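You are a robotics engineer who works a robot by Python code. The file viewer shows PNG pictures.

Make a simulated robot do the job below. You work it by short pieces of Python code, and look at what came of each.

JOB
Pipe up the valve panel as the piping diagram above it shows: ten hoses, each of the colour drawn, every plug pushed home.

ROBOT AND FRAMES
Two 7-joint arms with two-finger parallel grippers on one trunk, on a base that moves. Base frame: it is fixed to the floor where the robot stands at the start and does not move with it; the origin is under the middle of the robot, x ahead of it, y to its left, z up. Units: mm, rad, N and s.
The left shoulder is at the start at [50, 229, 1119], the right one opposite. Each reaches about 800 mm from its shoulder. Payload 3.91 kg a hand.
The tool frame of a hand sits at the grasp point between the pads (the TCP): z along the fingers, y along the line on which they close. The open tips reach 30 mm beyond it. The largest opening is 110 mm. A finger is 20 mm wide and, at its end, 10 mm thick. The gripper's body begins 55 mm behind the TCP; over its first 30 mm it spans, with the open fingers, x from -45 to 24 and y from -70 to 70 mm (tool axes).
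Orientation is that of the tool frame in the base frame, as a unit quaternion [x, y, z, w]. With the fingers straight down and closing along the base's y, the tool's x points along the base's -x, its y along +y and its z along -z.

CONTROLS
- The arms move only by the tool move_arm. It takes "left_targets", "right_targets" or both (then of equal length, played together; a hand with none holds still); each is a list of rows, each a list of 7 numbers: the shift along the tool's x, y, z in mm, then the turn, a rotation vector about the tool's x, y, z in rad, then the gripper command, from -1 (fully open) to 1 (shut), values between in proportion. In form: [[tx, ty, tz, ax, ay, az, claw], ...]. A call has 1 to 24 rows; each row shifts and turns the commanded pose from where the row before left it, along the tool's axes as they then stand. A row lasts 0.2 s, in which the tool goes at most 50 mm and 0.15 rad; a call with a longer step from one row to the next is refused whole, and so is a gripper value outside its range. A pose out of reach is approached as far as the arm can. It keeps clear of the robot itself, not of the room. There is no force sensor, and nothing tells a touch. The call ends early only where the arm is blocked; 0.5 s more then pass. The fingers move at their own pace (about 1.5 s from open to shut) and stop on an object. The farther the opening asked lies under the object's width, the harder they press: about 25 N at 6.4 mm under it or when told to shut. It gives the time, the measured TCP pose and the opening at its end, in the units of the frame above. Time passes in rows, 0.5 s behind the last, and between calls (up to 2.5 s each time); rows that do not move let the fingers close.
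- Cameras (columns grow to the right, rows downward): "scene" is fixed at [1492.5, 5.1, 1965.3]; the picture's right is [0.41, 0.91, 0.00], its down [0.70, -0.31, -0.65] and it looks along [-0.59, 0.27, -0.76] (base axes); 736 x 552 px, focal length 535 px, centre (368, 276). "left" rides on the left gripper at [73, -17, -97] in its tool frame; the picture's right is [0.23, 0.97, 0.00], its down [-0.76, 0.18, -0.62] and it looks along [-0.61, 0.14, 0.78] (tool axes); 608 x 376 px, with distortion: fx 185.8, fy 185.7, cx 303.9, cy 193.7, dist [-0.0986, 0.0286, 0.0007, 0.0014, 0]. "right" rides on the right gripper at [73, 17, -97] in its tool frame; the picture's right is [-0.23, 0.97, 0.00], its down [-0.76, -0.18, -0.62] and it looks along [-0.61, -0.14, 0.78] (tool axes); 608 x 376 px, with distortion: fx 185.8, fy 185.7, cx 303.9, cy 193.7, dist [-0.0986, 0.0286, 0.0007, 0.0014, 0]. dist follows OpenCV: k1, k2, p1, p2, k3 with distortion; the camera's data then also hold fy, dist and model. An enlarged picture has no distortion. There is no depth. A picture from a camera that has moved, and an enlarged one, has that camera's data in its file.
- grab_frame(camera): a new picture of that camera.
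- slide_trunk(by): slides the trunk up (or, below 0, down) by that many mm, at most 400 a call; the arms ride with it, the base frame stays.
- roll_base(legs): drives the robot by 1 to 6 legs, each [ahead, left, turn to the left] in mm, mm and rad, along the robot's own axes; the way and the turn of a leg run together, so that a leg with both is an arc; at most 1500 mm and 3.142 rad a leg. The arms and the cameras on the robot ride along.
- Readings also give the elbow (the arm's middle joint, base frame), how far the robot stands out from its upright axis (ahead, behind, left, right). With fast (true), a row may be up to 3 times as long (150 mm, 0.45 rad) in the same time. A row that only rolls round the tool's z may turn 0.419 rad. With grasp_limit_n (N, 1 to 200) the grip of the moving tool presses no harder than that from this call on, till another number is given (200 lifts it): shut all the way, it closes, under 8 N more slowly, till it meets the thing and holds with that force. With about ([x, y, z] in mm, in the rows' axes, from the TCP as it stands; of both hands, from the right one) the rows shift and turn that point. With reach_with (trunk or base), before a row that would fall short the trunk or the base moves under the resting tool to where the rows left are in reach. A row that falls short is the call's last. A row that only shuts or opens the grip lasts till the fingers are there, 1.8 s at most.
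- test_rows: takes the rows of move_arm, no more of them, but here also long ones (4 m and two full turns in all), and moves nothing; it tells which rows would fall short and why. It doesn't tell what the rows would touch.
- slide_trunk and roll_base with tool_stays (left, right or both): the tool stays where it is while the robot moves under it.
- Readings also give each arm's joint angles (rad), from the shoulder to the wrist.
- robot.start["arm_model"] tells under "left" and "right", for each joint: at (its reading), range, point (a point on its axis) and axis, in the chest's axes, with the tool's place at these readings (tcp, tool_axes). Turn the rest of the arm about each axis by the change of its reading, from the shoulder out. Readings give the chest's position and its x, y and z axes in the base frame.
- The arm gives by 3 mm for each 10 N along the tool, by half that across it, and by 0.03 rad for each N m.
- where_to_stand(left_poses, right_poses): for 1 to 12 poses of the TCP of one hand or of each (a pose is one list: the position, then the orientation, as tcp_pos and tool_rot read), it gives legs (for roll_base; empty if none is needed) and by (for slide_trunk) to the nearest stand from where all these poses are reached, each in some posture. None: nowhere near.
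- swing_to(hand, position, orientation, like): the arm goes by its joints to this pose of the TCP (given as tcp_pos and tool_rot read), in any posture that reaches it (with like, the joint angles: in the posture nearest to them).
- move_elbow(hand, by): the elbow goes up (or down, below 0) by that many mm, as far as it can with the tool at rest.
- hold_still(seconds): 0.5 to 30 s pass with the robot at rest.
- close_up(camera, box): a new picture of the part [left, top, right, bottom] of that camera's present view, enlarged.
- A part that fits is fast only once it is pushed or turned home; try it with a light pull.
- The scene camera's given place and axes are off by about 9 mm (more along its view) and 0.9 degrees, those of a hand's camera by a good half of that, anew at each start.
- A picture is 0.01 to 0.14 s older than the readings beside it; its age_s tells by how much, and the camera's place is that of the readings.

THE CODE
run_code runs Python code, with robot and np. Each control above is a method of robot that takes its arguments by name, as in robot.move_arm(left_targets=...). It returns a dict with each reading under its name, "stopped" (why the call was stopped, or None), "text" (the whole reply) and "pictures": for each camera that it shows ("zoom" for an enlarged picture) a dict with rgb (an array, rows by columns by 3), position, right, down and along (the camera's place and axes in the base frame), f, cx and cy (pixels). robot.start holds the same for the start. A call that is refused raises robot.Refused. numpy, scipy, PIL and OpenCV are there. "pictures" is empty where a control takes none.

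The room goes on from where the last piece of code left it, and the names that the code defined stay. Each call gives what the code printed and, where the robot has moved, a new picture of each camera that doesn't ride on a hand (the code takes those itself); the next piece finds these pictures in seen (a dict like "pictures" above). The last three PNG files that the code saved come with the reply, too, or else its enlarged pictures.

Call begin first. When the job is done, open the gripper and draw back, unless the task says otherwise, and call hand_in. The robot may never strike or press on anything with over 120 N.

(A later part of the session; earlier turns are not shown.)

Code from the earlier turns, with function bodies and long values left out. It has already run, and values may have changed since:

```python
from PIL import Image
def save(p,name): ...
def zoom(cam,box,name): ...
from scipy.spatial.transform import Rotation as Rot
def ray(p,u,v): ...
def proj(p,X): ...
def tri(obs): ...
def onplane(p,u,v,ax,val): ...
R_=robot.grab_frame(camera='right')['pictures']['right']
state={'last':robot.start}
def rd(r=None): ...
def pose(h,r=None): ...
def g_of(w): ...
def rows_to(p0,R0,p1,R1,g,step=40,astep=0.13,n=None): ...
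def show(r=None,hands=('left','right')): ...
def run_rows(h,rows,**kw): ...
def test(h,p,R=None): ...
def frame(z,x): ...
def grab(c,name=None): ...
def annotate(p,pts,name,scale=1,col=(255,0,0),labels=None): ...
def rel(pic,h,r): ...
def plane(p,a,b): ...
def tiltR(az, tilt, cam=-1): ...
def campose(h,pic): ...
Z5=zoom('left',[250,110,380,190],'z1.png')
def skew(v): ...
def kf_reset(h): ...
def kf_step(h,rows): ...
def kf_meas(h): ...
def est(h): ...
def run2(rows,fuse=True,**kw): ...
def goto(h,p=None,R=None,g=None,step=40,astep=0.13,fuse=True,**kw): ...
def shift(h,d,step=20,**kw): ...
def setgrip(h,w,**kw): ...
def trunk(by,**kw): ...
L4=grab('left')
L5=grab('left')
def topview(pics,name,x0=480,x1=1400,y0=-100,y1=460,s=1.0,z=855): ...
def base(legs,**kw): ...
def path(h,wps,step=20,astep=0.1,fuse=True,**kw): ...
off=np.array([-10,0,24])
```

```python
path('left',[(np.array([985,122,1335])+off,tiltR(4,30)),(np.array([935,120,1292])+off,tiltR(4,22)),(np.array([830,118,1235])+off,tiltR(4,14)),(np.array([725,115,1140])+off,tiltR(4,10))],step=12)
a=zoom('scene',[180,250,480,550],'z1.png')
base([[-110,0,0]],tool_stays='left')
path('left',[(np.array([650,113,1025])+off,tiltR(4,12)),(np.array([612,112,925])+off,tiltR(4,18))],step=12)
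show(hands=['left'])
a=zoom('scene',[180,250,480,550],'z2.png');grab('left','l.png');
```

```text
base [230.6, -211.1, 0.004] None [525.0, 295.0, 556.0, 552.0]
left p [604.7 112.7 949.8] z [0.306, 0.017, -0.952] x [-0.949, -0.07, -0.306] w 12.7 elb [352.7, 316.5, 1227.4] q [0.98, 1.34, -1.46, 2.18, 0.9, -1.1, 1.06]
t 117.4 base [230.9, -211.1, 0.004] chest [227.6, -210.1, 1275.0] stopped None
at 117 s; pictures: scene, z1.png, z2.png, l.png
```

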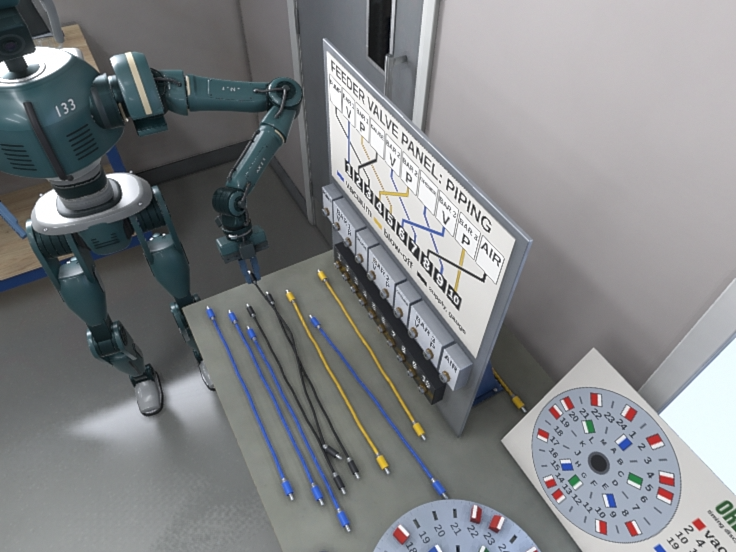

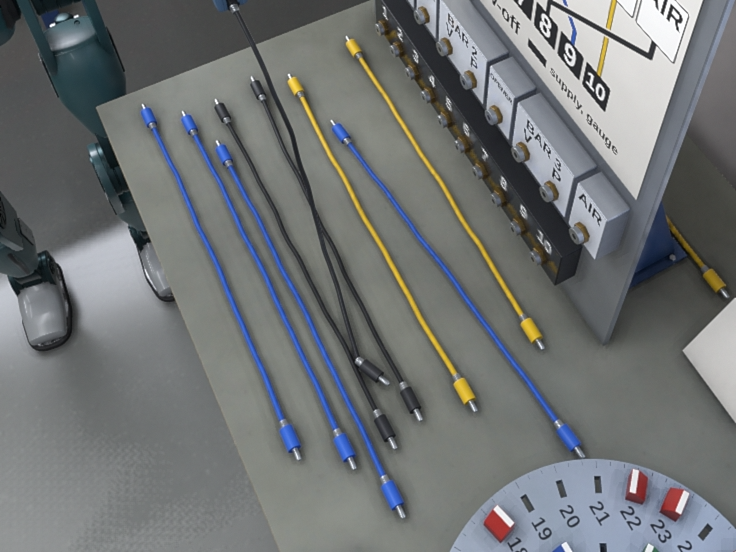

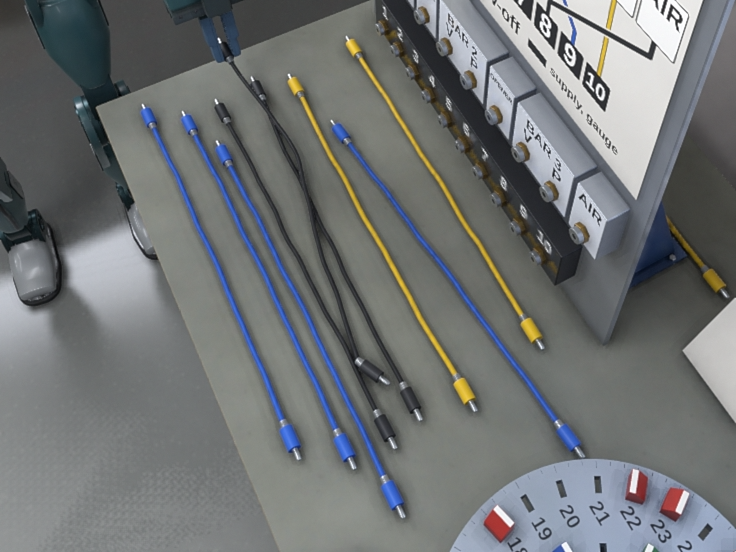

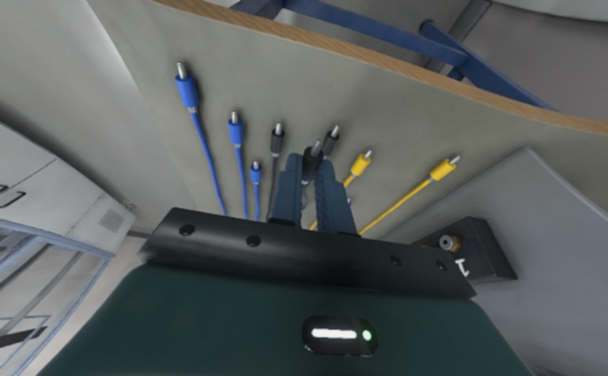

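```python
L7=grab('left'); print(onplane(L7,336,127,2,857),onplane(L7,280,124,2,857))
goto('left',[586,107,895],tiltR(4,20),step=12)
goto('left',[586,107,883],step=6)
print(est('left')[0],pose('left')[0])
a=zoom('left',[230,100,400,205],'z0.png')
setgrip('left',26)
shift('left',[-10,0,40],step=12)
a=zoom('left',[230,60,400,165],'z1.png')
shift('left',[-60,0,90])
a=zoom('scene',[180,250,480,550],'z2.png')
```

```text
[610.2 140.2 857. ] [626.   85.3 857. ]
[586.4 106.9 883.1] [587.4 106.5 883.3]
KF reset left [12.723, 1.975, -13.2, 0.004, 0.001, -0.0]
time_s: 123.1 ['left hand out of reach, approached as far as the arm can: row 6 (row 6: joint 4 at its end (1 is at the shoulder); short by 18.0 mm and 0.0 rad)']
at 123 s; pictures: scene, z0.png, z1.png, z2.png
```

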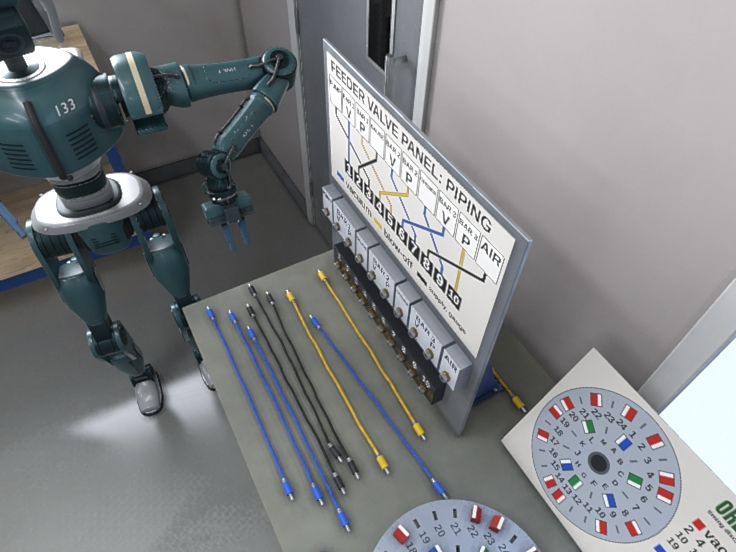

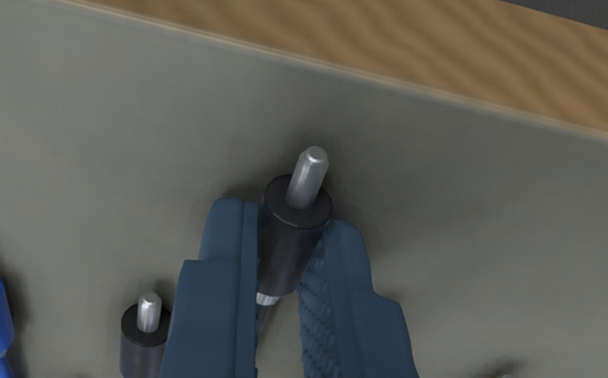

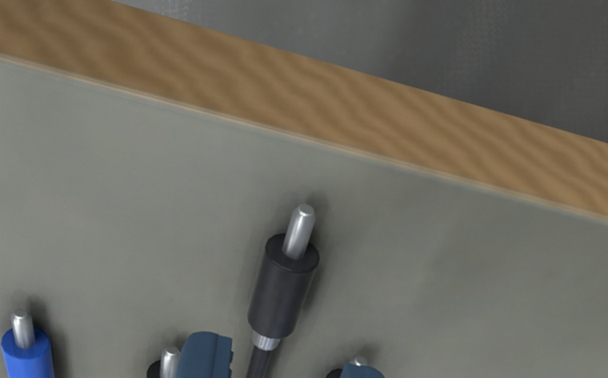

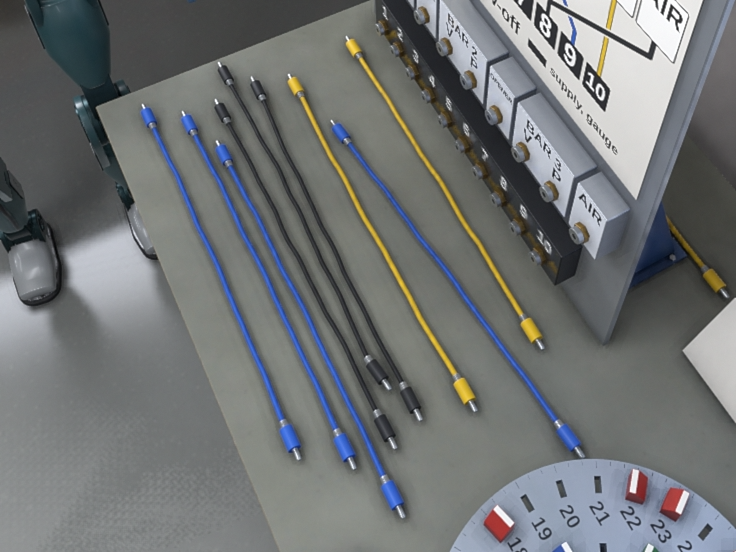

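```python
base([[-230,0,0],[0,200,0]])
trunk(-90)
show(hands=['left'])
print(test('left',[480,500,1000],tiltR(4,25)))
goto('left',[440,400,1010],tiltR(4,25),step=25); show(hands=['left']); print(state['last']['stands out'])
```

```text
base [-2.1, -10.3, 0.004] None [439.0, 295.0, 601.0, 553.0]
left p [299.4 312.3 909.3] z [0.34, 0.028, -0.94] x [-0.938, -0.068, -0.341] w 26.0 elb [59.7, 531.1, 1178.9] q [0.95, 1.59, -1.43, 2.51, 0.85, -1.13, 1.17]
t 128.6 base [-2.1, -9.9, 0.004] chest [-2.5, -6.8, 1185.5] stopped None
every row is in reach
left p [ 440.9  398.1 1010.3] z [0.417, 0.03, -0.908] x [-0.906, -0.063, -0.418] w 26.0 elb [93.1, 525.4, 1171.3] q [1.16, 1.47, -1.15, 2.02, 1.29, -1.25, 0.64]
t 130.7 base [-2.1, -9.9, 0.004] chest [-2.4, -6.9, 1185.5] stopped None
[468.0, 295.0, 598.0, 552.0]
at 131 s; pictures: scene
```

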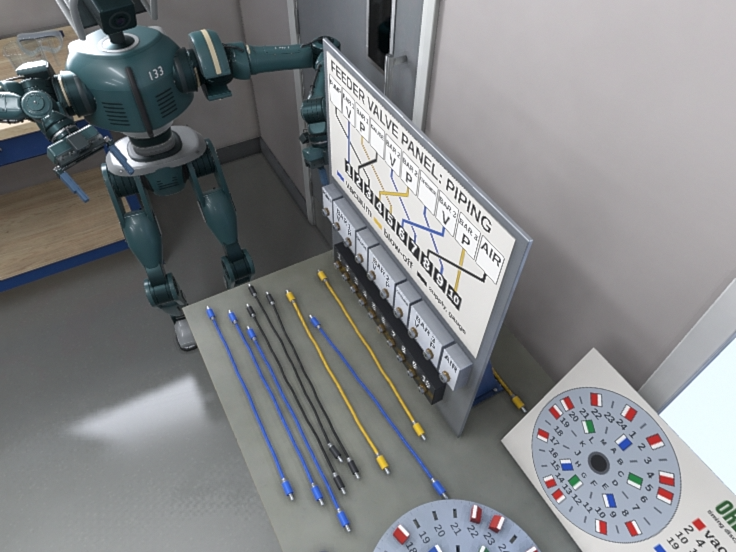

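```python
goto('left',[500,520,1010],tiltR(4,22),step=20); show(hands=['left']); print(state['last']['stands out'])
La=grab('left')
goto('left',[560,540,990],tiltR(4,18),step=20); show(hands=['left']); print(state['last']['stands out'])
Lb=grab('left','l.png'); Zb=zoom('left',[280,80,440,180],'z1.png')
```

```text
left p [ 501.   520.  1010.3] z [0.372, 0.025, -0.928] x [-0.925, -0.068, -0.373] w 26.0 elb [128.6, 518.7, 1165.4] q [1.23, 1.35, -1.15, 1.46, 1.43, -1.27, 0.17]
t 132.5 base [-2.1, -9.9, 0.004] chest [-3.2, -8.1, 1187.1] stopped None
[527.0, 295.0, 583.0, 552.0]
left p [558.1 540.3 991.9] z [0.312, 0.017, -0.95] x [-0.948, -0.07, -0.312] w 26.0 elb [204.3, 487.5, 1151.0] q [1.29, 1.08, -1.14, 1.02, 1.38, -1.34, -0.03]
t 133.8 base [-2.1, -9.9, 0.004] chest [-3.4, -8.2, 1187.1] stopped None
[589.0, 295.0, 602.0, 552.0]
at 134 s; pictures: scene, l.png, z1.png
```

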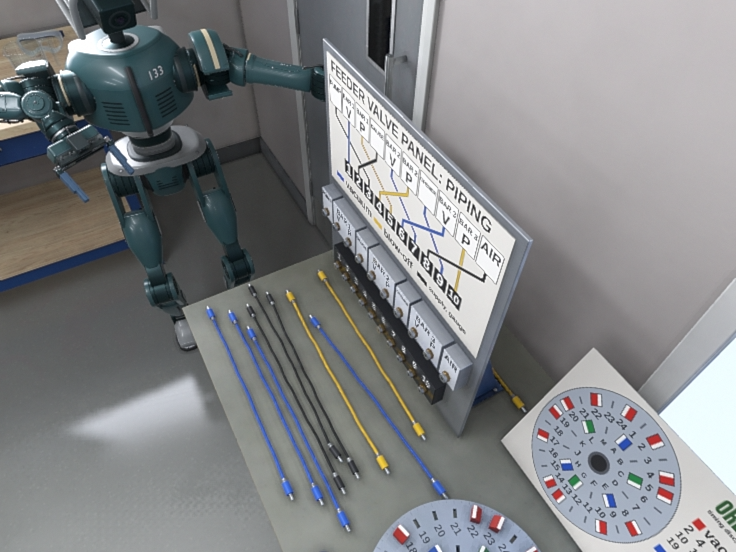

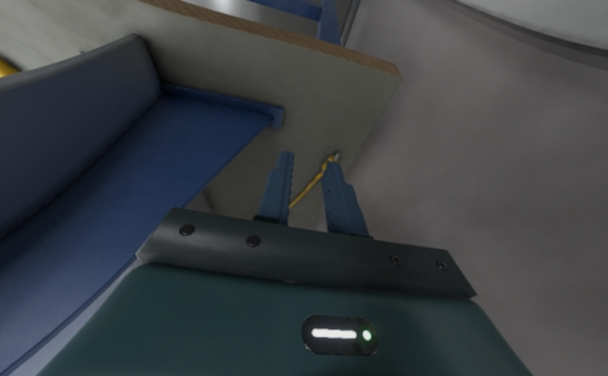

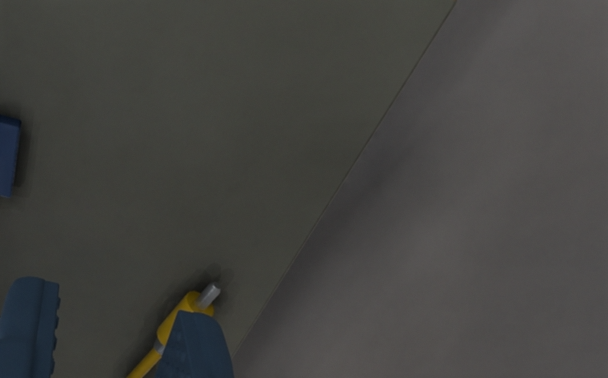

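```python
print('ytip',onplane(Zb,217,287,2,857),'yfer',onplane(Zb,158,347,2,857),'edge',onplane(Zb,457,0,2,850),onplane(Zb,235,357,2,850))
Zc=zoom('left',[300,0,420,75],'z1.png')
Image.fromarray(L4['rgb']).resize((1216,752),Image.LANCZOS).save('z2.png')
```

```text
ytip [633.7 608.  857. ] yfer [678.4 599.  857. ] edge [515.9 625.9 850. ] [678.9 639.7 850. ]
at 134 s; pictures: z1.png, z2.png
```

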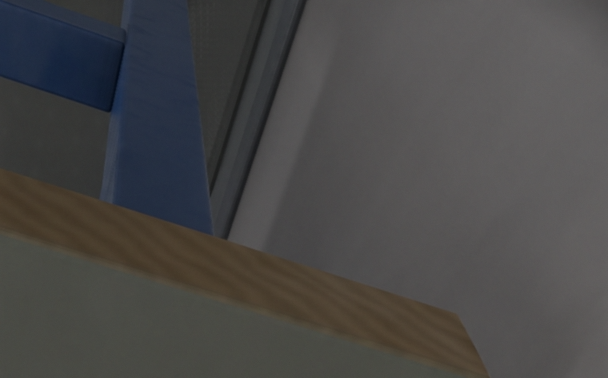

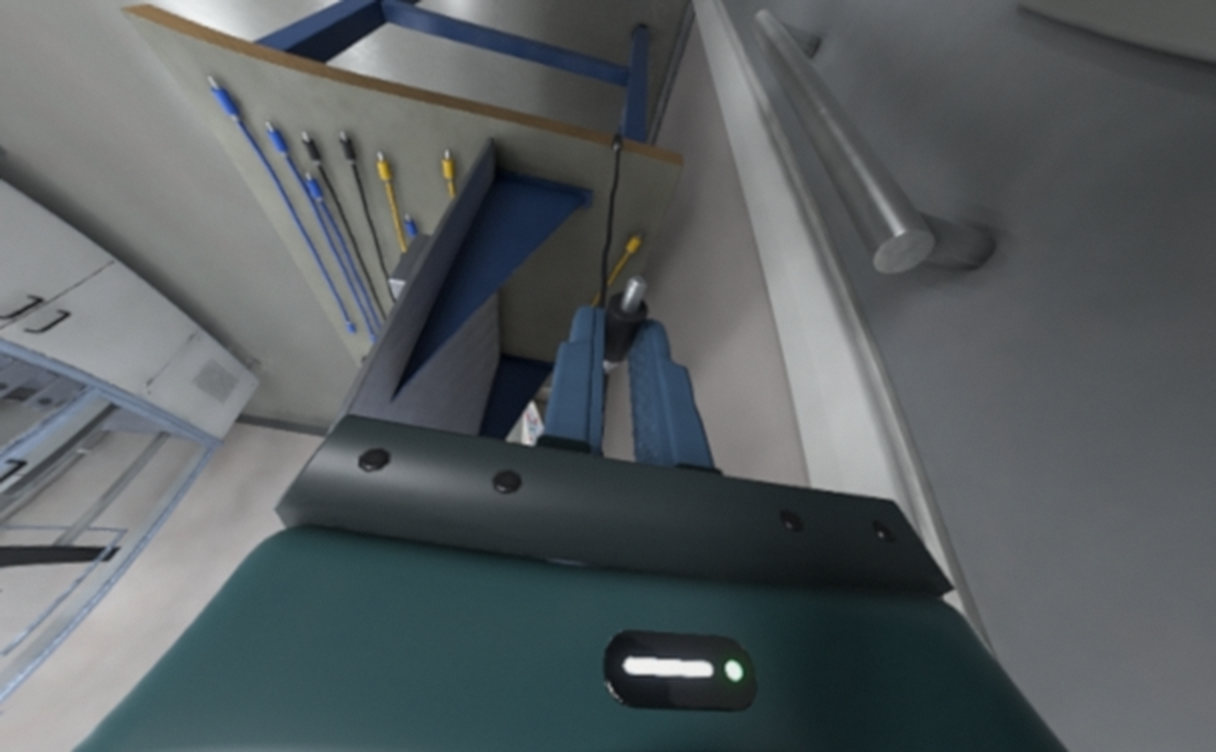

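```python
print(onplane(Zc,305,0,2,100),onplane(Zc,228,238,2,100),onplane(Zc,268,0,2,0),onplane(Zc,212,195,2,0))
goto('left',[520,550,990],tiltR(0,18),step=20)
base([[130,0,0]]); show(hands=['left'])
Ry=Rot.from_rotvec(np.radians(6)*np.array([np.cos(np.radians(-11)),np.sin(np.radians(-11)),0])).as_matrix()@tiltR(-11,16)
print(Ry[:,2])
pcy=np.array([662,598,857.]); pg=pcy-Ry@np.array([1,0,25]); print(pg,test('left',pg,Ry))
```

```text
[538.5 682.4 100. ] [691.9 695.4 100. ] [556.1 669.1   0. ] [689.7 682.3   0. ]
base [126.2, -7.8, 0.0] None [549.0, 295.0, 611.0, 552.0]
left p [649.3 551.  989.2] z [0.314, 0.005, -0.949] x [-0.949, -0.005, -0.314] w 26.0 elb [292.6, 507.5, 1151.0] q [1.22, 1.23, -1.12, 1.19, 1.44, -1.32, -0.07]
t 136.3 base [126.2, -7.8, 0.0] chest [127.5, -6.6, 1186.8] stopped None
[ 0.3  0.  -1. ]
[655.7 596.6 881.2] every row is in reach
at 136 s; pictures: scene
```

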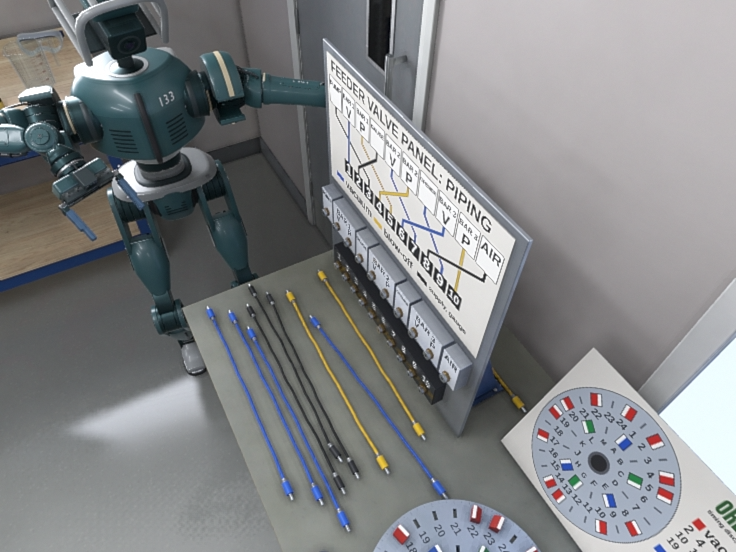

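```python
Ry=tiltR(-10,18); pg=pcy-Ry@np.array([1.5,0,25]); print(pg)
goto('left',[pg[0],pg[1],905],Ry,g=g_of(32),step=15); show(hands=['left']); print(state['last']['stands out'])
Zd=zoom('left',[250,110,380,190],'z1.png')
```

```text
[655.8 599.1 881.2]
left p [655.8 599.3 905.1] z [0.306, -0.06, -0.95] x [-0.936, 0.164, -0.312] w 32.0 elb [325.1, 486.0, 1121.1] q [1.11, 1.07, -1.09, 0.76, 1.55, -1.19, -0.58]
t 138.2 base [126.7, -7.8, 0.0] chest [127.5, -6.6, 1186.8] stopped None
[558.0, 295.0, 668.0, 552.0]
at 138 s; pictures: scene, z1.png
```

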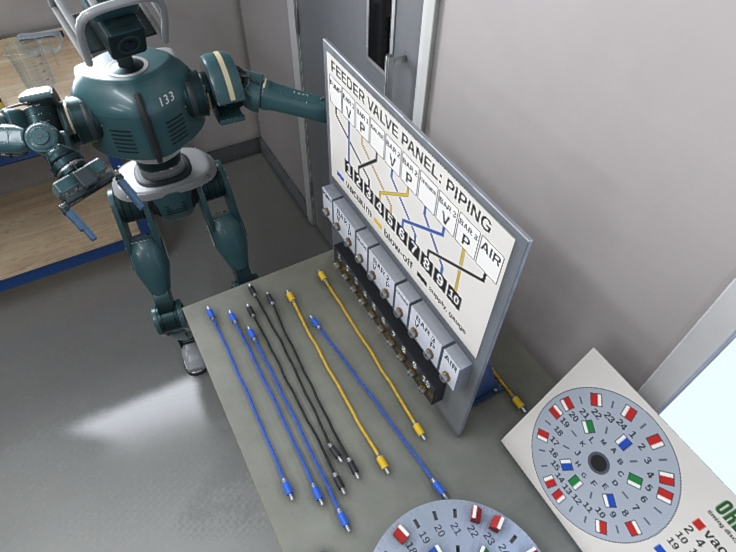

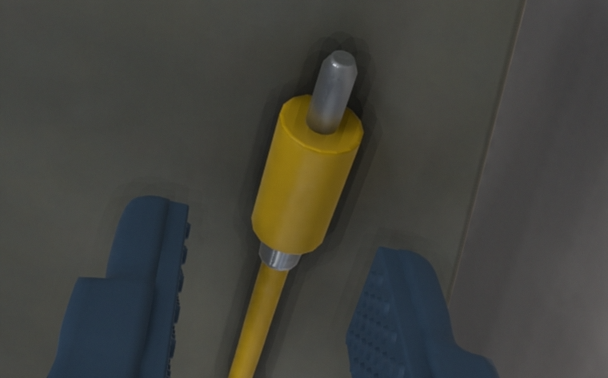

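```python
def in_tool(h,pic,X):
    p,R=campose(h,pic); return R.T@(X-p)
def horiz(pic,uv,zrel):
    p,R=campose('left',pic); X=onplane(pic,*uv,2,p[2]-zrel); return X-p
d_y=horiz(Zd,(341,59),905-857); d_k=horiz(Z5,(319,122),888.2-857)
def yawrel(d,az): return Rot.from_euler('z',-az,degrees=True).apply(d)
print(yawrel(d_y,-10),yawrel(d_k,4), yawrel(horiz(Zd,(279,260),48),-10), yawrel(horiz(Z5,(252,318),31.2),4))
c=yawrel(d_y,-10)-yawrel(d_k,4); c[2]=0; c=yawrel(c,10); print(c)
p=est('left')[0]+c
goto('left',[p[0],p[1],890],step=8);goto('left',[p[0],p[1],882.3],step=4)
zoom('left',[250,110,380,190],'z0.png')
r=setgrip('left',0); print(r['left_width'])
shift('left',[-20,-15,40],step=12); print(state['last']['left_width'])
zoom('left',[250,110,380,190],'z1.png');show(hands=['left'])
```

```text
[-22.5   5.7 -48. ] [-22.5   2.8 -31.2] [ 24.6   7.5 -48. ] [ 25.8   3.7 -31.2]
[0.5 2.9 0. ]
12.6
12.6
left p [636.1 587.5 923.5] z [0.303, -0.056, -0.951] x [-0.937, 0.163, -0.308] w 12.6 elb [294.7, 505.3, 1132.1] q [1.06, 1.19, -1.07, 0.99, 1.55, -1.21, -0.46]
t 141.9 base [126.7, -7.8, 0.0] chest [127.5, -6.6, 1186.8] stopped None
at 142 s; pictures: scene, z0.png, z1.png
```

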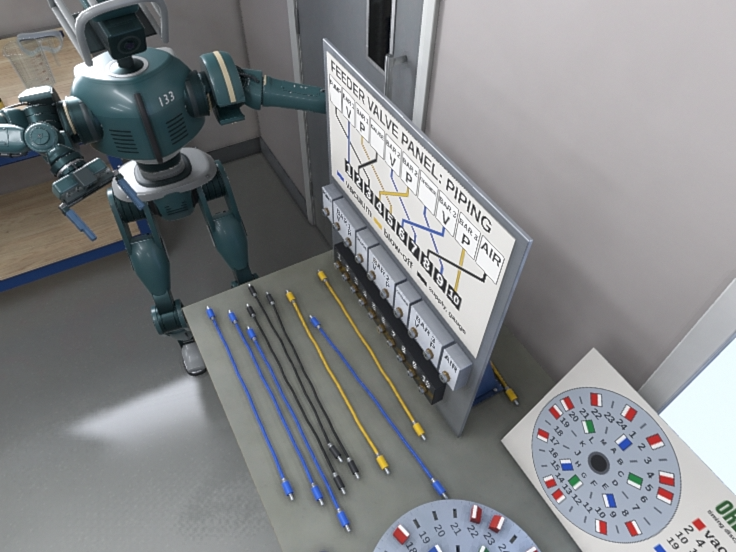

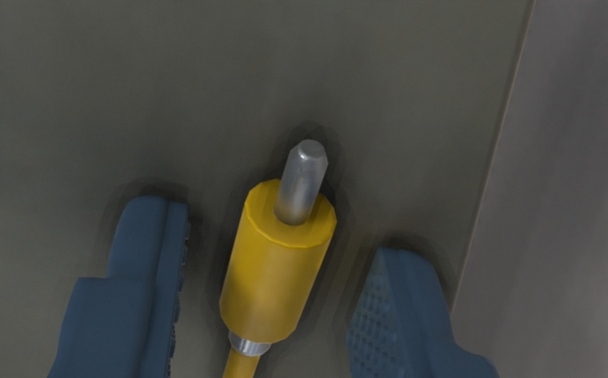

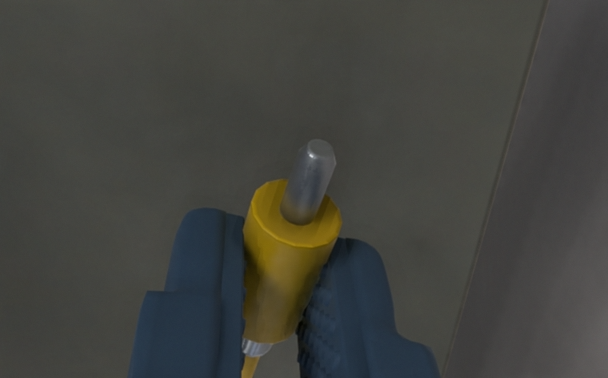

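```python
goto('left',[640,580,970],tiltR(0,20),step=12)
a=zoom('scene',[440,320,560,440],'z0.png')
base([[-60,0,0]])
a=zoom('scene',[440,320,560,440],'z1.png')
print(state['last']['left_width'])
```

```text
base [69.8, -8.1, 0.002] None [537.0, 295.0, 640.0, 552.0]
12.6
at 145 s; pictures: scene, z0.png, z1.png
```

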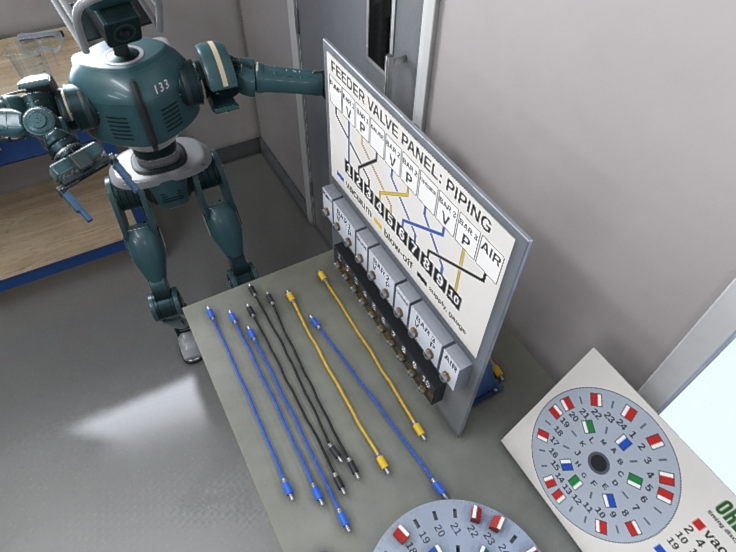

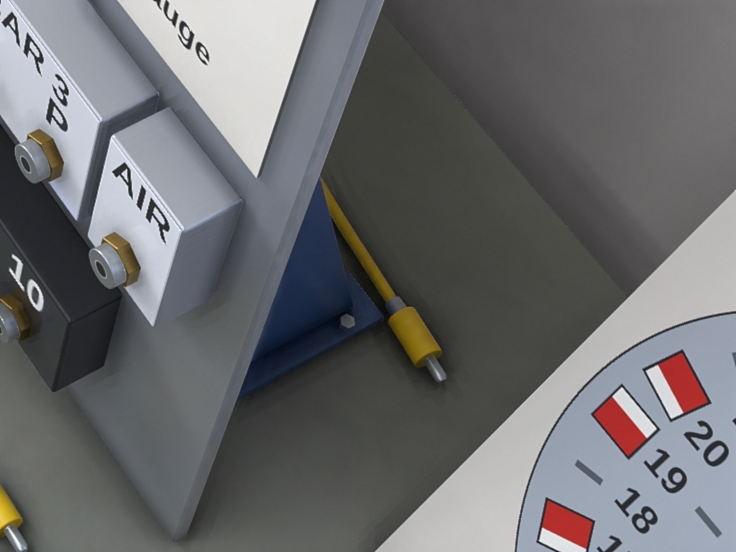

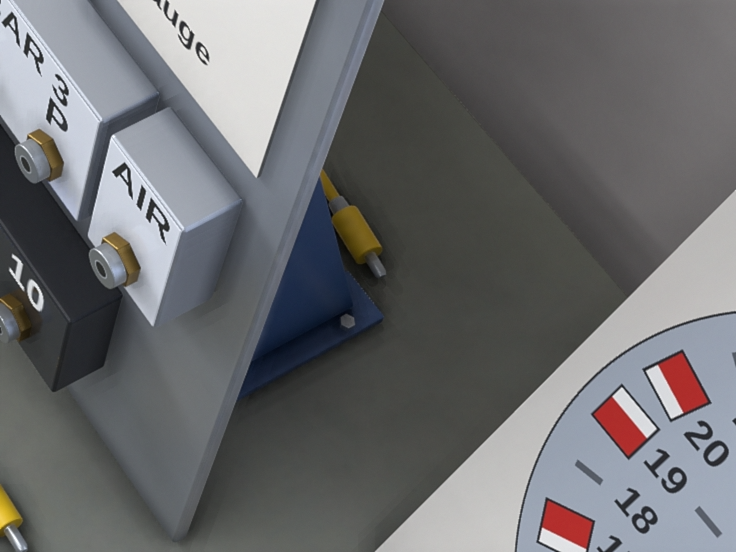

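```python
goto('left',[570,535,1000],tiltR(4,22),step=15)
base([[-70,0,0]])
trunk(85)
show(hands=['left']); print(state['last']['stands out'])
goto('left',[420,500,1330],tiltR(4,26),step=20); show(hands=['left']); print(state['last']['stands out'])
grab('left','l.png');grab('right','r.png');
```

```text
base [-3.3, -11.2, 0.004] None [525.0, 295.0, 597.0, 552.0]
left p [ 499.3  535.6 1084.3] z [0.368, 0.027, -0.929] x [-0.927, -0.064, -0.369] w 12.6 elb [129.7, 519.5, 1245.5] q [1.18, 1.34, -1.12, 1.4, 1.44, -1.25, 0.1]
t 148.8 base [-3.7, -11.2, 0.004] chest [-3.8, -7.2, 1270.8] stopped None
[526.0, 295.0, 597.0, 552.0]
left p [ 421.2  500.9 1329.8] z [0.438, 0.027, -0.899] x [-0.896, -0.064, -0.438] w 12.6 elb [131.3, 520.7, 1289.6] q [1.59, 1.34, -0.79, 1.56, 1.44, -1.93, 0.22]
t 152.2 base [-3.7, -11.2, 0.004] chest [-3.7, -7.2, 1270.8] stopped None
[450.0, 295.0, 584.0, 552.0]
at 152 s; pictures: scene, l.png, r.png
```

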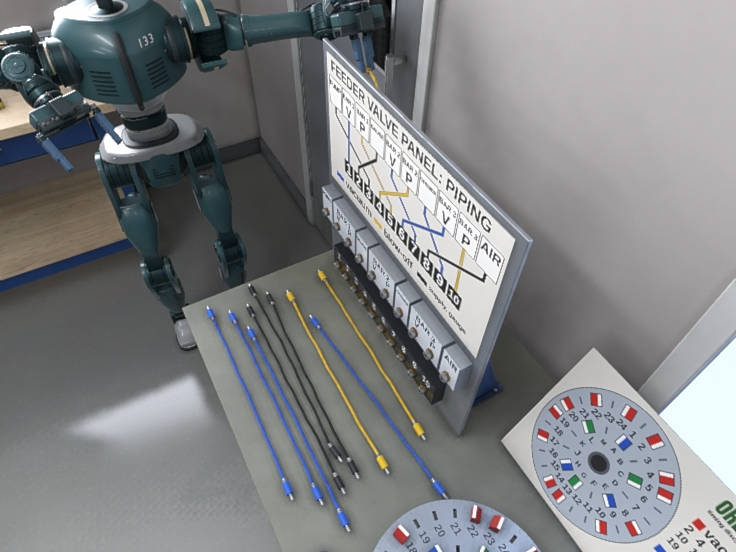

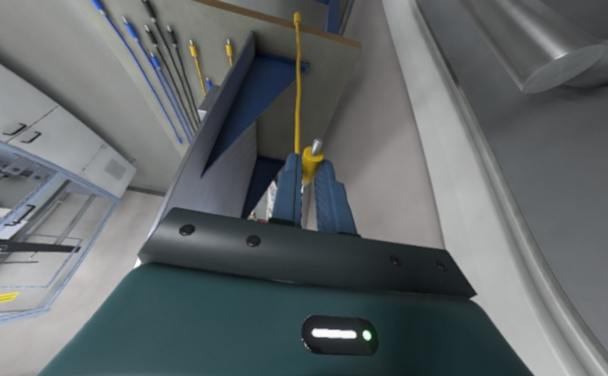

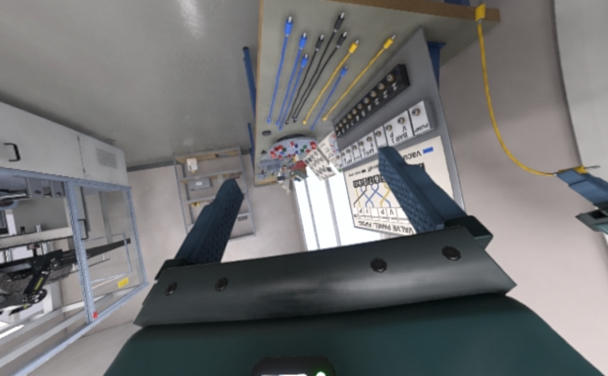

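```python
goto('left',[380,420,1390],tiltR(4,28),step=20)
goto('left',[380,220,1400],tiltR(-15,30),step=20)
base([[0,-250,0],[355,0,0]]); show(hands=['left'])
print(test('left',[975,172,1388],tiltR(4,33)))
goto('left',[860,80,1400],tiltR(0,32),step=15); show(hands=['left'])
goto('left',[975,172,1388],tiltR(4,33),step=10)
rd(robot.hold_still(seconds=8));show(hands=['left'])
Z8=zoom('left',[260,0,400,120],'z1.png')
```

```text
base [344.1, -257.2, 0.004] None [440.0, 295.0, 543.0, 552.0]
left p [ 729.9  -28.2 1400.5] z [0.487, -0.132, -0.863] x [-0.834, 0.223, -0.505] w 12.6 elb [557.7, 217.0, 1377.1] q [2.11, 0.96, -1.15, 1.94, 1.83, -1.87, 0.81]
t 164.3 base [344.1, -257.2, 0.004] chest [348.0, -256.8, 1273.1] stopped None
every row is in reach
left p [ 860.8   79.8 1398. ] z [0.534, 0.002, -0.846] x [-0.846, 0.001, -0.534] w 12.6 elb [564.5, 213.3, 1370.6] q [2.08, 0.95, -1.33, 1.5, 1.52, -1.76, 0.54]
t 167.2 base [344.5, -257.2, 0.004] chest [348.1, -256.8, 1272.8] stopped None
left p [ 974.3  172.8 1387.5] z [0.542, 0.035, -0.84] x [-0.837, -0.063, -0.543] w 12.6 elb [618.9, 160.3, 1384.9] q [2.02, 0.71, -1.38, 0.76, 1.39, -1.58, 0.1]
t 178.7 base [344.5, -257.2, 0.004] chest [348.1, -256.8, 1273.5] stopped None
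at 179 s; pictures: scene, z1.png
```

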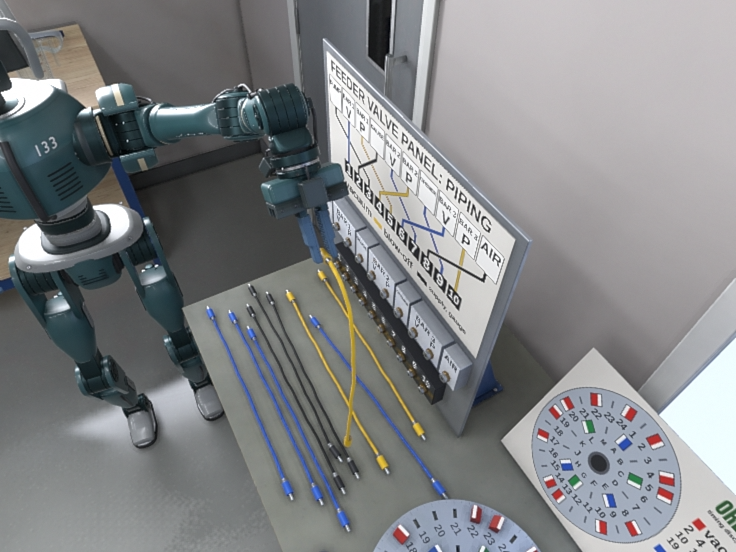

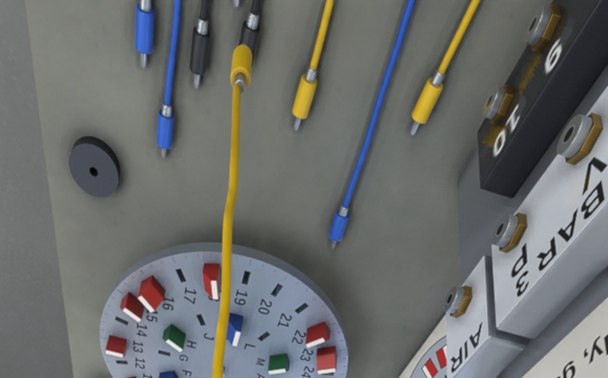

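```python
goto('left',[1000,178,1388],tiltR(14,33),step=5,astep=0.03)
rd(robot.hold_still(seconds=8));show(hands=['left'])
Z8=zoom('left',[260,0,400,120],'z1.png')
```

```text
left p [ 998.9  178.5 1389.6] z [0.528, 0.137, -0.838] x [-0.813, -0.204, -0.546] w 12.6 elb [643.4, 115.1, 1397.7] q [2.03, 0.56, -1.42, 0.52, 1.31, -1.54, 0.16]
t 191.0 base [344.5, -257.2, 0.004] chest [348.1, -256.8, 1273.5] stopped None
at 191 s; pictures: scene, z1.png
```

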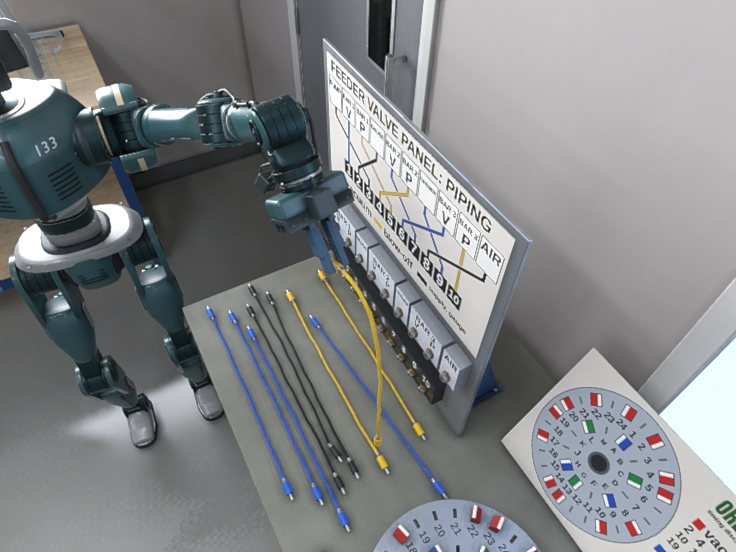

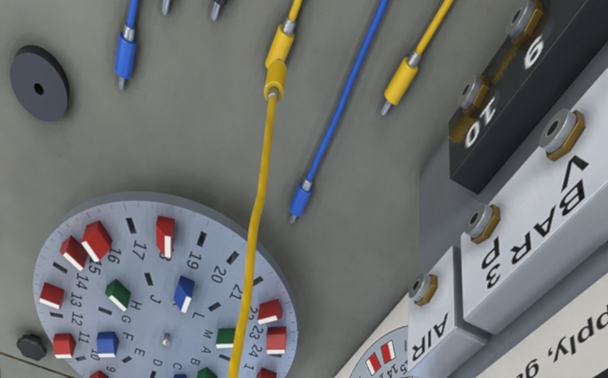

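```python
shift('left',[0,-27,0],step=3)
rd(robot.hold_still(seconds=8))
Z8=zoom('left',[260,0,400,120],'z0.png')
path('left',[(np.array([1000,152,1335])+off,tiltR(13,31)),(np.array([945,158,1292])+off,tiltR(10,22)),(np.array([835,165,1235])+off,tiltR(6,14))],step=10)
show(hands=['left'])
a=zoom('scene',[180,250,480,550],'z1.png')
```

```text
left p [ 825.2  165.1 1257. ] z [0.235, 0.024, -0.972] x [-0.967, -0.1, -0.237] w 12.6 elb [524.1, 250.7, 1314.2] q [1.86, 1.19, -1.4, 1.57, 1.57, -1.79, 0.48]
t 207.0 base [344.5, -257.2, 0.004] chest [347.9, -256.7, 1273.3] stopped None
at 207 s; pictures: scene, z0.png, z1.png
```

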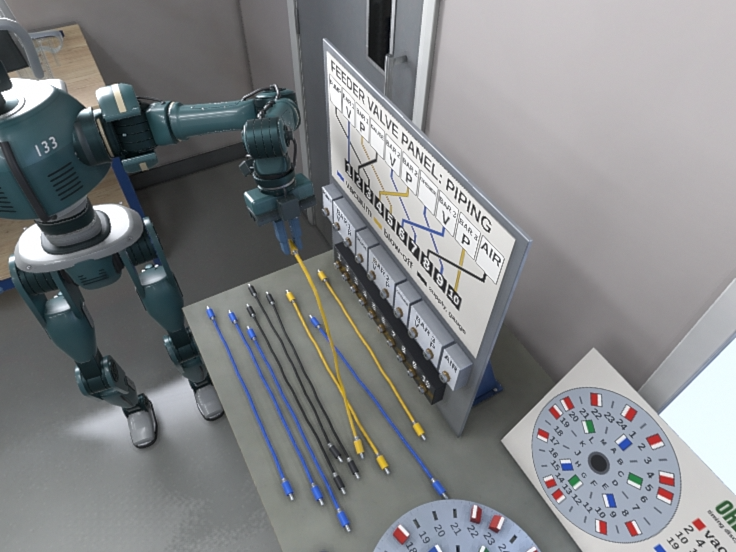

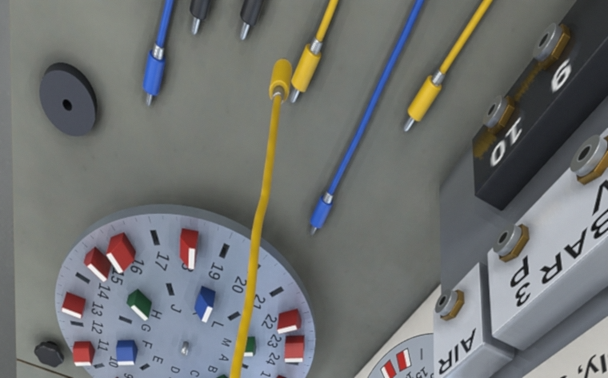

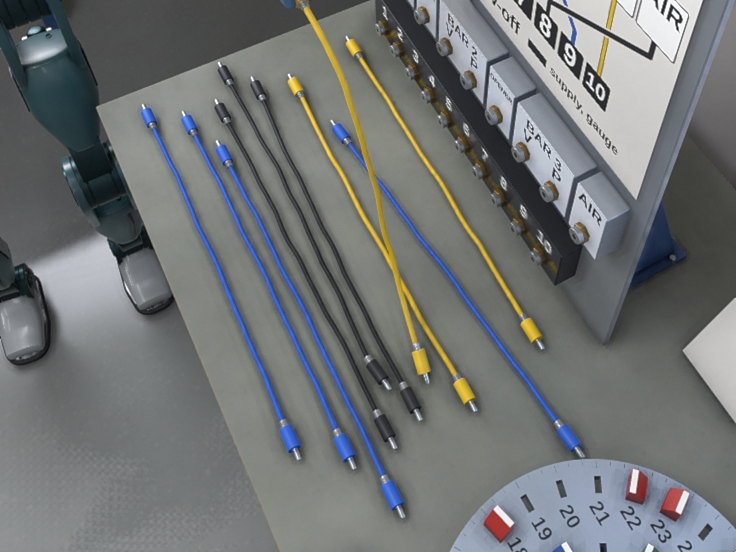

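```python
path('left',[(np.array([770,165,1185])+off,tiltR(4,11))],step=12)
base([[-130,0,0]],tool_stays='left')
path('left',[(np.array([725,165,1140])+off,tiltR(4,10)),(np.array([648,164,1025])+off,tiltR(4,12)),(np.array([606,164,925])+off,tiltR(4,18))],step=12)
show(hands=['left'])
goto('left',[582,163,895],tiltR(4,18),step=12)
a=zoom('left',[230,100,400,205],'z0.png')
goto('left',[582,163,882.5],step=6)
setgrip('left',26)
shift('left',[0,0,40],step=12)
shift('left',[0,-30,120])
a=zoom('scene',[180,250,480,550],'z2.png')
```

```text
base [219.3, -259.6, 0.002] None [577.0, 295.0, 543.0, 552.0]
left p [594.1 164.4 950.2] z [0.309, 0.023, -0.951] x [-0.948, -0.067, -0.31] w 12.6 elb [295.1, 281.4, 1264.2] q [1.18, 1.54, -1.69, 2.03, 1.09, -0.88, 0.74]
t 219.0 base [219.2, -259.6, 0.002] chest [219.8, -257.4, 1275.4] stopped None
at 225 s; pictures: scene, z0.png, z2.png
```

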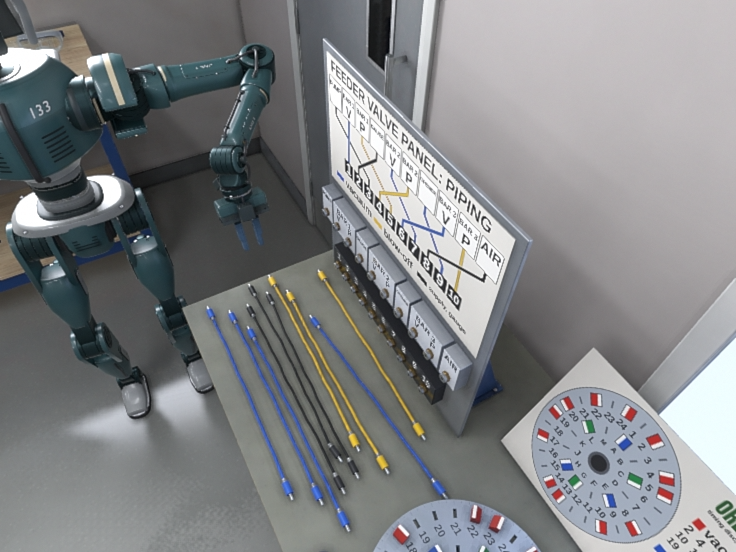

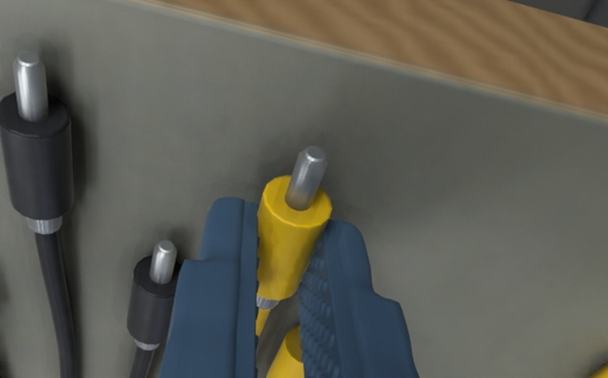

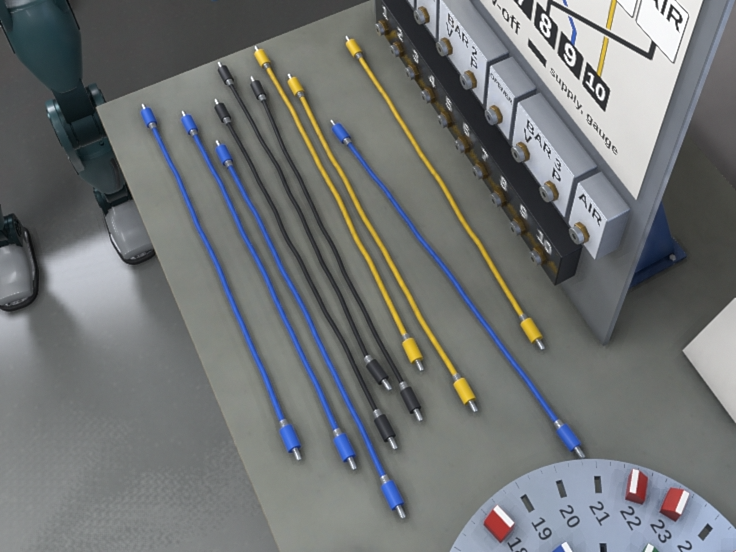

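```python
print('console',tri([(R_,92,256),(L5,52,123)]),tri([(R_,155,284),(L5,135,165)]))
def bframe():
    x,y,th=state['last']['robot x, y, heading']; return np.array([x,y,0]),Rot.from_euler('z',th).as_matrix()
b,B=bframe()
print(test('right',b+B@[440,-230,1150],B@tiltR(10,35)))
goto('right',b+B@[440,-230,1150],B@tiltR(10,35))
goto('left',b+B@[440,230,1150],B@tiltR(-10,35))
show(); print(state['last']['stands out'])
```

```text
console (array([  874. , -1623.6,   818. ]), [30.6, 30.6]) (array([ 1393. , -1611.7,   791.4]), [7.4, 7.4])
every row is in reach
left p [ 660.   -29.  1148.3] z [0.563, -0.094, -0.821] x [-0.809, 0.14, -0.57] w 25.8 elb [407.6, 248.7, 1259.1] q [1.4, 1.16, -1.27, 2.3, 1.11, -1.37, 0.97]
right p [ 660.1 -491.8 1145.8] z [0.564, 0.098, -0.82] x [-0.807, -0.147, -0.572] w 110.0 elb [396.6, -762.8, 1345.7] q [2.17, 1.15, -2.15, 2.31, -1.95, 1.06, -2.05]
t 230.0 base [219.2, -259.6, 0.002] chest [218.4, -257.7, 1277.4] stopped None
[474.0, 295.0, 569.0, 572.0]
at 230 s; pictures: scene
```

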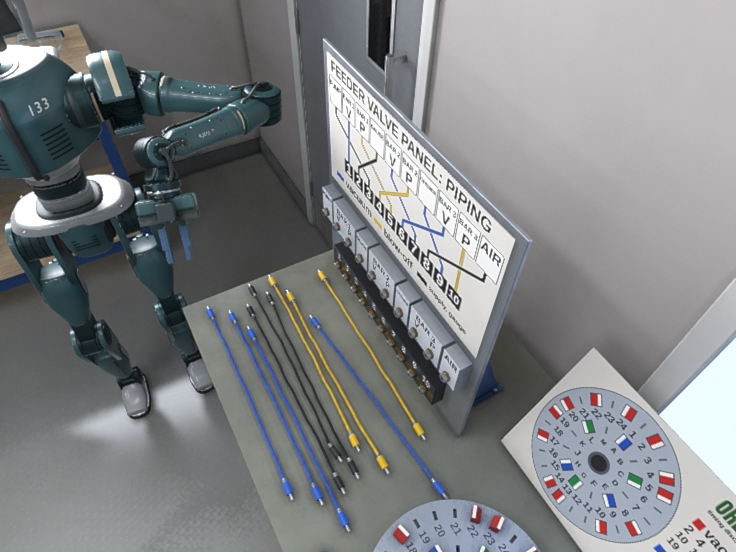

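```python
TH=np.radians(4.3)
def drive_to(x,y,th,**kw):
    b,B=bframe(); d=B.T@(np.array([x,y,0])-b); dth=th-state['last']['robot x, y, heading'][2]
    legs=[[float(d[0]),float(d[1]),0.]]
    if abs(dth)>0.004: legs.append([0.,0.,float(dth)])
    return base(legs,**kw)
base([[0,-370,0],[835,0,0],[0,0,float(np.pi/2+TH)]])
drive_to(1035,-337,np.pi/2+TH); show()
grab('left','l.png');grab('right','r.png');
```

```text
base [1055.2, -643.3, 1.64] None [474.0, 295.0, 570.0, 572.0]
base [1039.6, -329.6, 1.646] None [475.0, 295.0, 569.0, 572.0]
left p [ 777.1   94.2 1147.5] z [0.054, 0.569, -0.821] x [-0.084, -0.817, -0.571] w 25.8 elb [518.0, -178.4, 1257.2] q [1.39, 1.16, -1.26, 2.3, 1.11, -1.37, 0.97]
right p [1239.1  125.1 1145.1] z [-0.137, 0.558, -0.819] x [0.204, -0.793, -0.574] w 110.0 elb [1527.8, -118.7, 1349.4] q [2.18, 1.15, -2.15, 2.31, -1.95, 1.06, -2.05]
t 244.1 base [1039.6, -329.6, 1.646] chest [1037.8, -329.0, 1275.9] stopped None
at 244 s; pictures: scene, l.png, r.png
```

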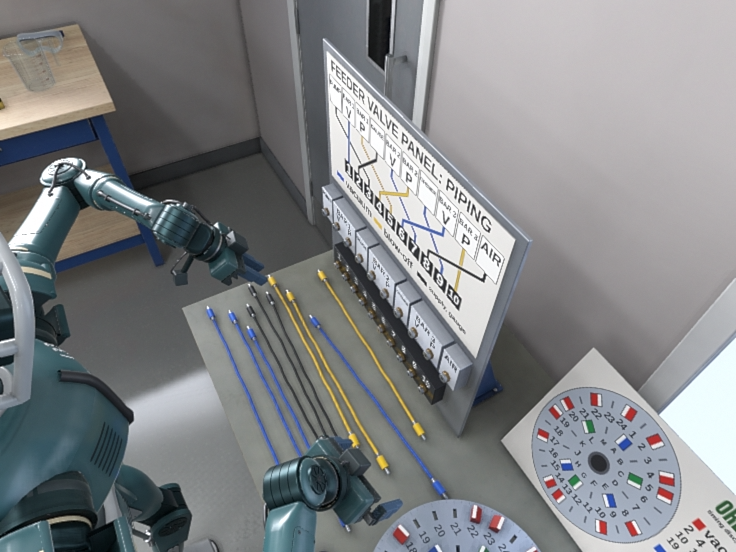

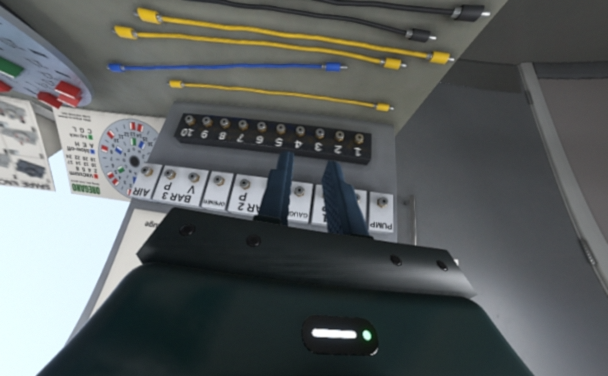

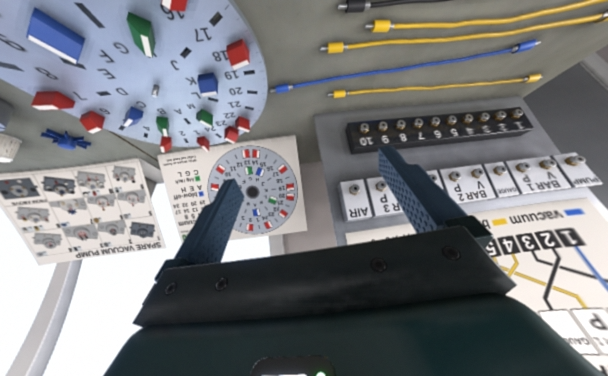

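```python
PO=np.array([562.,355.,0]); PR=Rot.from_euler('z',TH).as_matrix()
def W(q): return PO+PR@np.array(q,float)
def Pn(X): return PR.T@(np.array(X,float)-PO)
def CN(h):
    s=1 if h=='left' else -1
    C=np.array([[0.2288*s,0.9735,0],[-0.761,0.1789*s,-0.6237],[-0.6071,0.1427*s,0.7817]]).T
    return np.array([73.2,-17.1*s,-97]),Rot.from_matrix(C).as_matrix()
def lookpose(h,cam,tgt,roll=0,px=(0,-0.42),up=(0,0,1)):
    # camera at cam (panel frame) with tgt at normalised image point px; roll=0: picture's down is world up
    t,C=CN(h); d=W(tgt)-W(cam); d/=np.linalg.norm(d)
    Fw=frame(d,PR@np.array(up,float))@Rot.from_euler('z',roll,degrees=True).as_matrix()
    Fc=frame([px[0],px[1],1],[0,1,0]); Rc=Fw@Fc.T; R=Rc@C.T
    return W(cam)-R@t,R
def zpic(h,box,name=None):
    p=dict(robot.close_up(camera=h,box=[int(b) for b in box])['pictures']['zoom']); p['cx']-=0.5;p['cy']-=0.5;p['h']=h
    if h!='scene':
        p['kf']=est(h);p['rd']=pose(h);p['cp']=campose(h,p);p['q']=state['last'][h+'_joint angles']
    if name: save(p,name)
    return p
trunk(-60)
cands=[((200,-330,1130),(230,0,1080),0),((60,-300,1100),(250,0,1060),10),((380,-310,1120),(230,0,1060),-10),((230,-290,1280),(250,0,1080),0),
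((230,-320,1020),(250,0,1080),0),((150,-300,1150),(200,0,1060),-50),((280,-300,1150),(330,0,1060),45),((120,-280,1080),(150,0,1000),-20),
((350,-280,1080),(400,0,1000),20),((300,-300,1200),(300,0,1200),-30),((150,-300,1220),(250,0,1200),30),((230,-260,1060),(260,0,980),70),((200,-280,1100),(260,0,1000),-80)]
for c in cands:
    p,R=lookpose('left',*c); print(c,Pn(p),Pn(p+R[:,2]*30),np.round(PR.T@R[:,2],2).tolist(),test('left',p,R)[:110])
```

```text
((200, -330, 1130), (230, 0, 1080), 0) [ 210.9 -211.1 1158.4] [ 213.4 -183.9 1146. ] [0.08, 0.91, -0.41] every row is in reach
((60, -300, 1100), (250, 0, 1060), 10) [ 130.  -204.5 1132.2] [ 143.7 -180.3 1121. ] [0.46, 0.81, -0.37] every row is in reach
((380, -310, 1120), (230, 0, 1060), -10) [ 320.7 -205.5 1145. ] [ 310.2 -180.5 1132.2] [-0.35, 0.83, -0.43] every row is in reach
((230, -290, 1280), (250, 0, 1080), 0) [ 238.3 -170.5 1253.3] [ 239.7 -151.4 1230.2] [0.04, 0.64, -0.77] every row is in reach
((230, -320, 1020), (250, 0, 1080), 0) [ 236.6 -216.8 1086.1] [ 238.4 -187.  1083.3] [0.06, 0.99, -0.09] every row is in reach
((150, -300, 1150), (200, 0, 1060), -50) [ 134.7 -178.3 1146.1] [ 145.2 -153.5 1132.9] [0.35, 0.83, -0.44] every row is in reach
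((280, -300, 1150), (330, 0, 1060), 45) [ 331.5 -188.6 1148.8] [ 330.1 -162.  1135. ] [-0.05, 0.89, -0.46] every row is in reach
((120, -280, 1080), (150, 0, 1000), -20) [ 117.4 -157.8 1090.4] [ 122.9 -132.5 1075.2] [0.18, 0.84, -0.51] every row is in reach
((350, -280, 1080), (400, 0, 1000), 20) [ 386.9 -163.4 1090.7] [ 388.6 -137.6 1075.5] [0.06, 0.86, -0.51] every row is in reach
((300, -300, 1200), (300, 0, 1200), -30) [ 277.1 -186.2 1239.8] [ 281.2 -157.3 1232.7] [0.14, 0.96, -0.24] every row is in reach
((150, -300, 1220), (250, 0, 1200), 30) [ 208.6 -197.2 1252.5] [ 213.7 -169.  1243.6] [0.17, 0.94, -0.3] every row is in reach
((230, -260, 1060), (260, 0, 980), 70) [ 285.9 -152.3 1041.7] [ 281.3 -124.8 1030.6] [-0.15, 0.92, -0.37] every row is in reach
((200, -280, 1100), (260, 0, 1000), -80) [ 178.9 -162.9 1070.1] [ 192.3 -138.4 1059.2] [0.45, 0.82, -0.36] every row is in reach
at 245 s; pictures: scene
```

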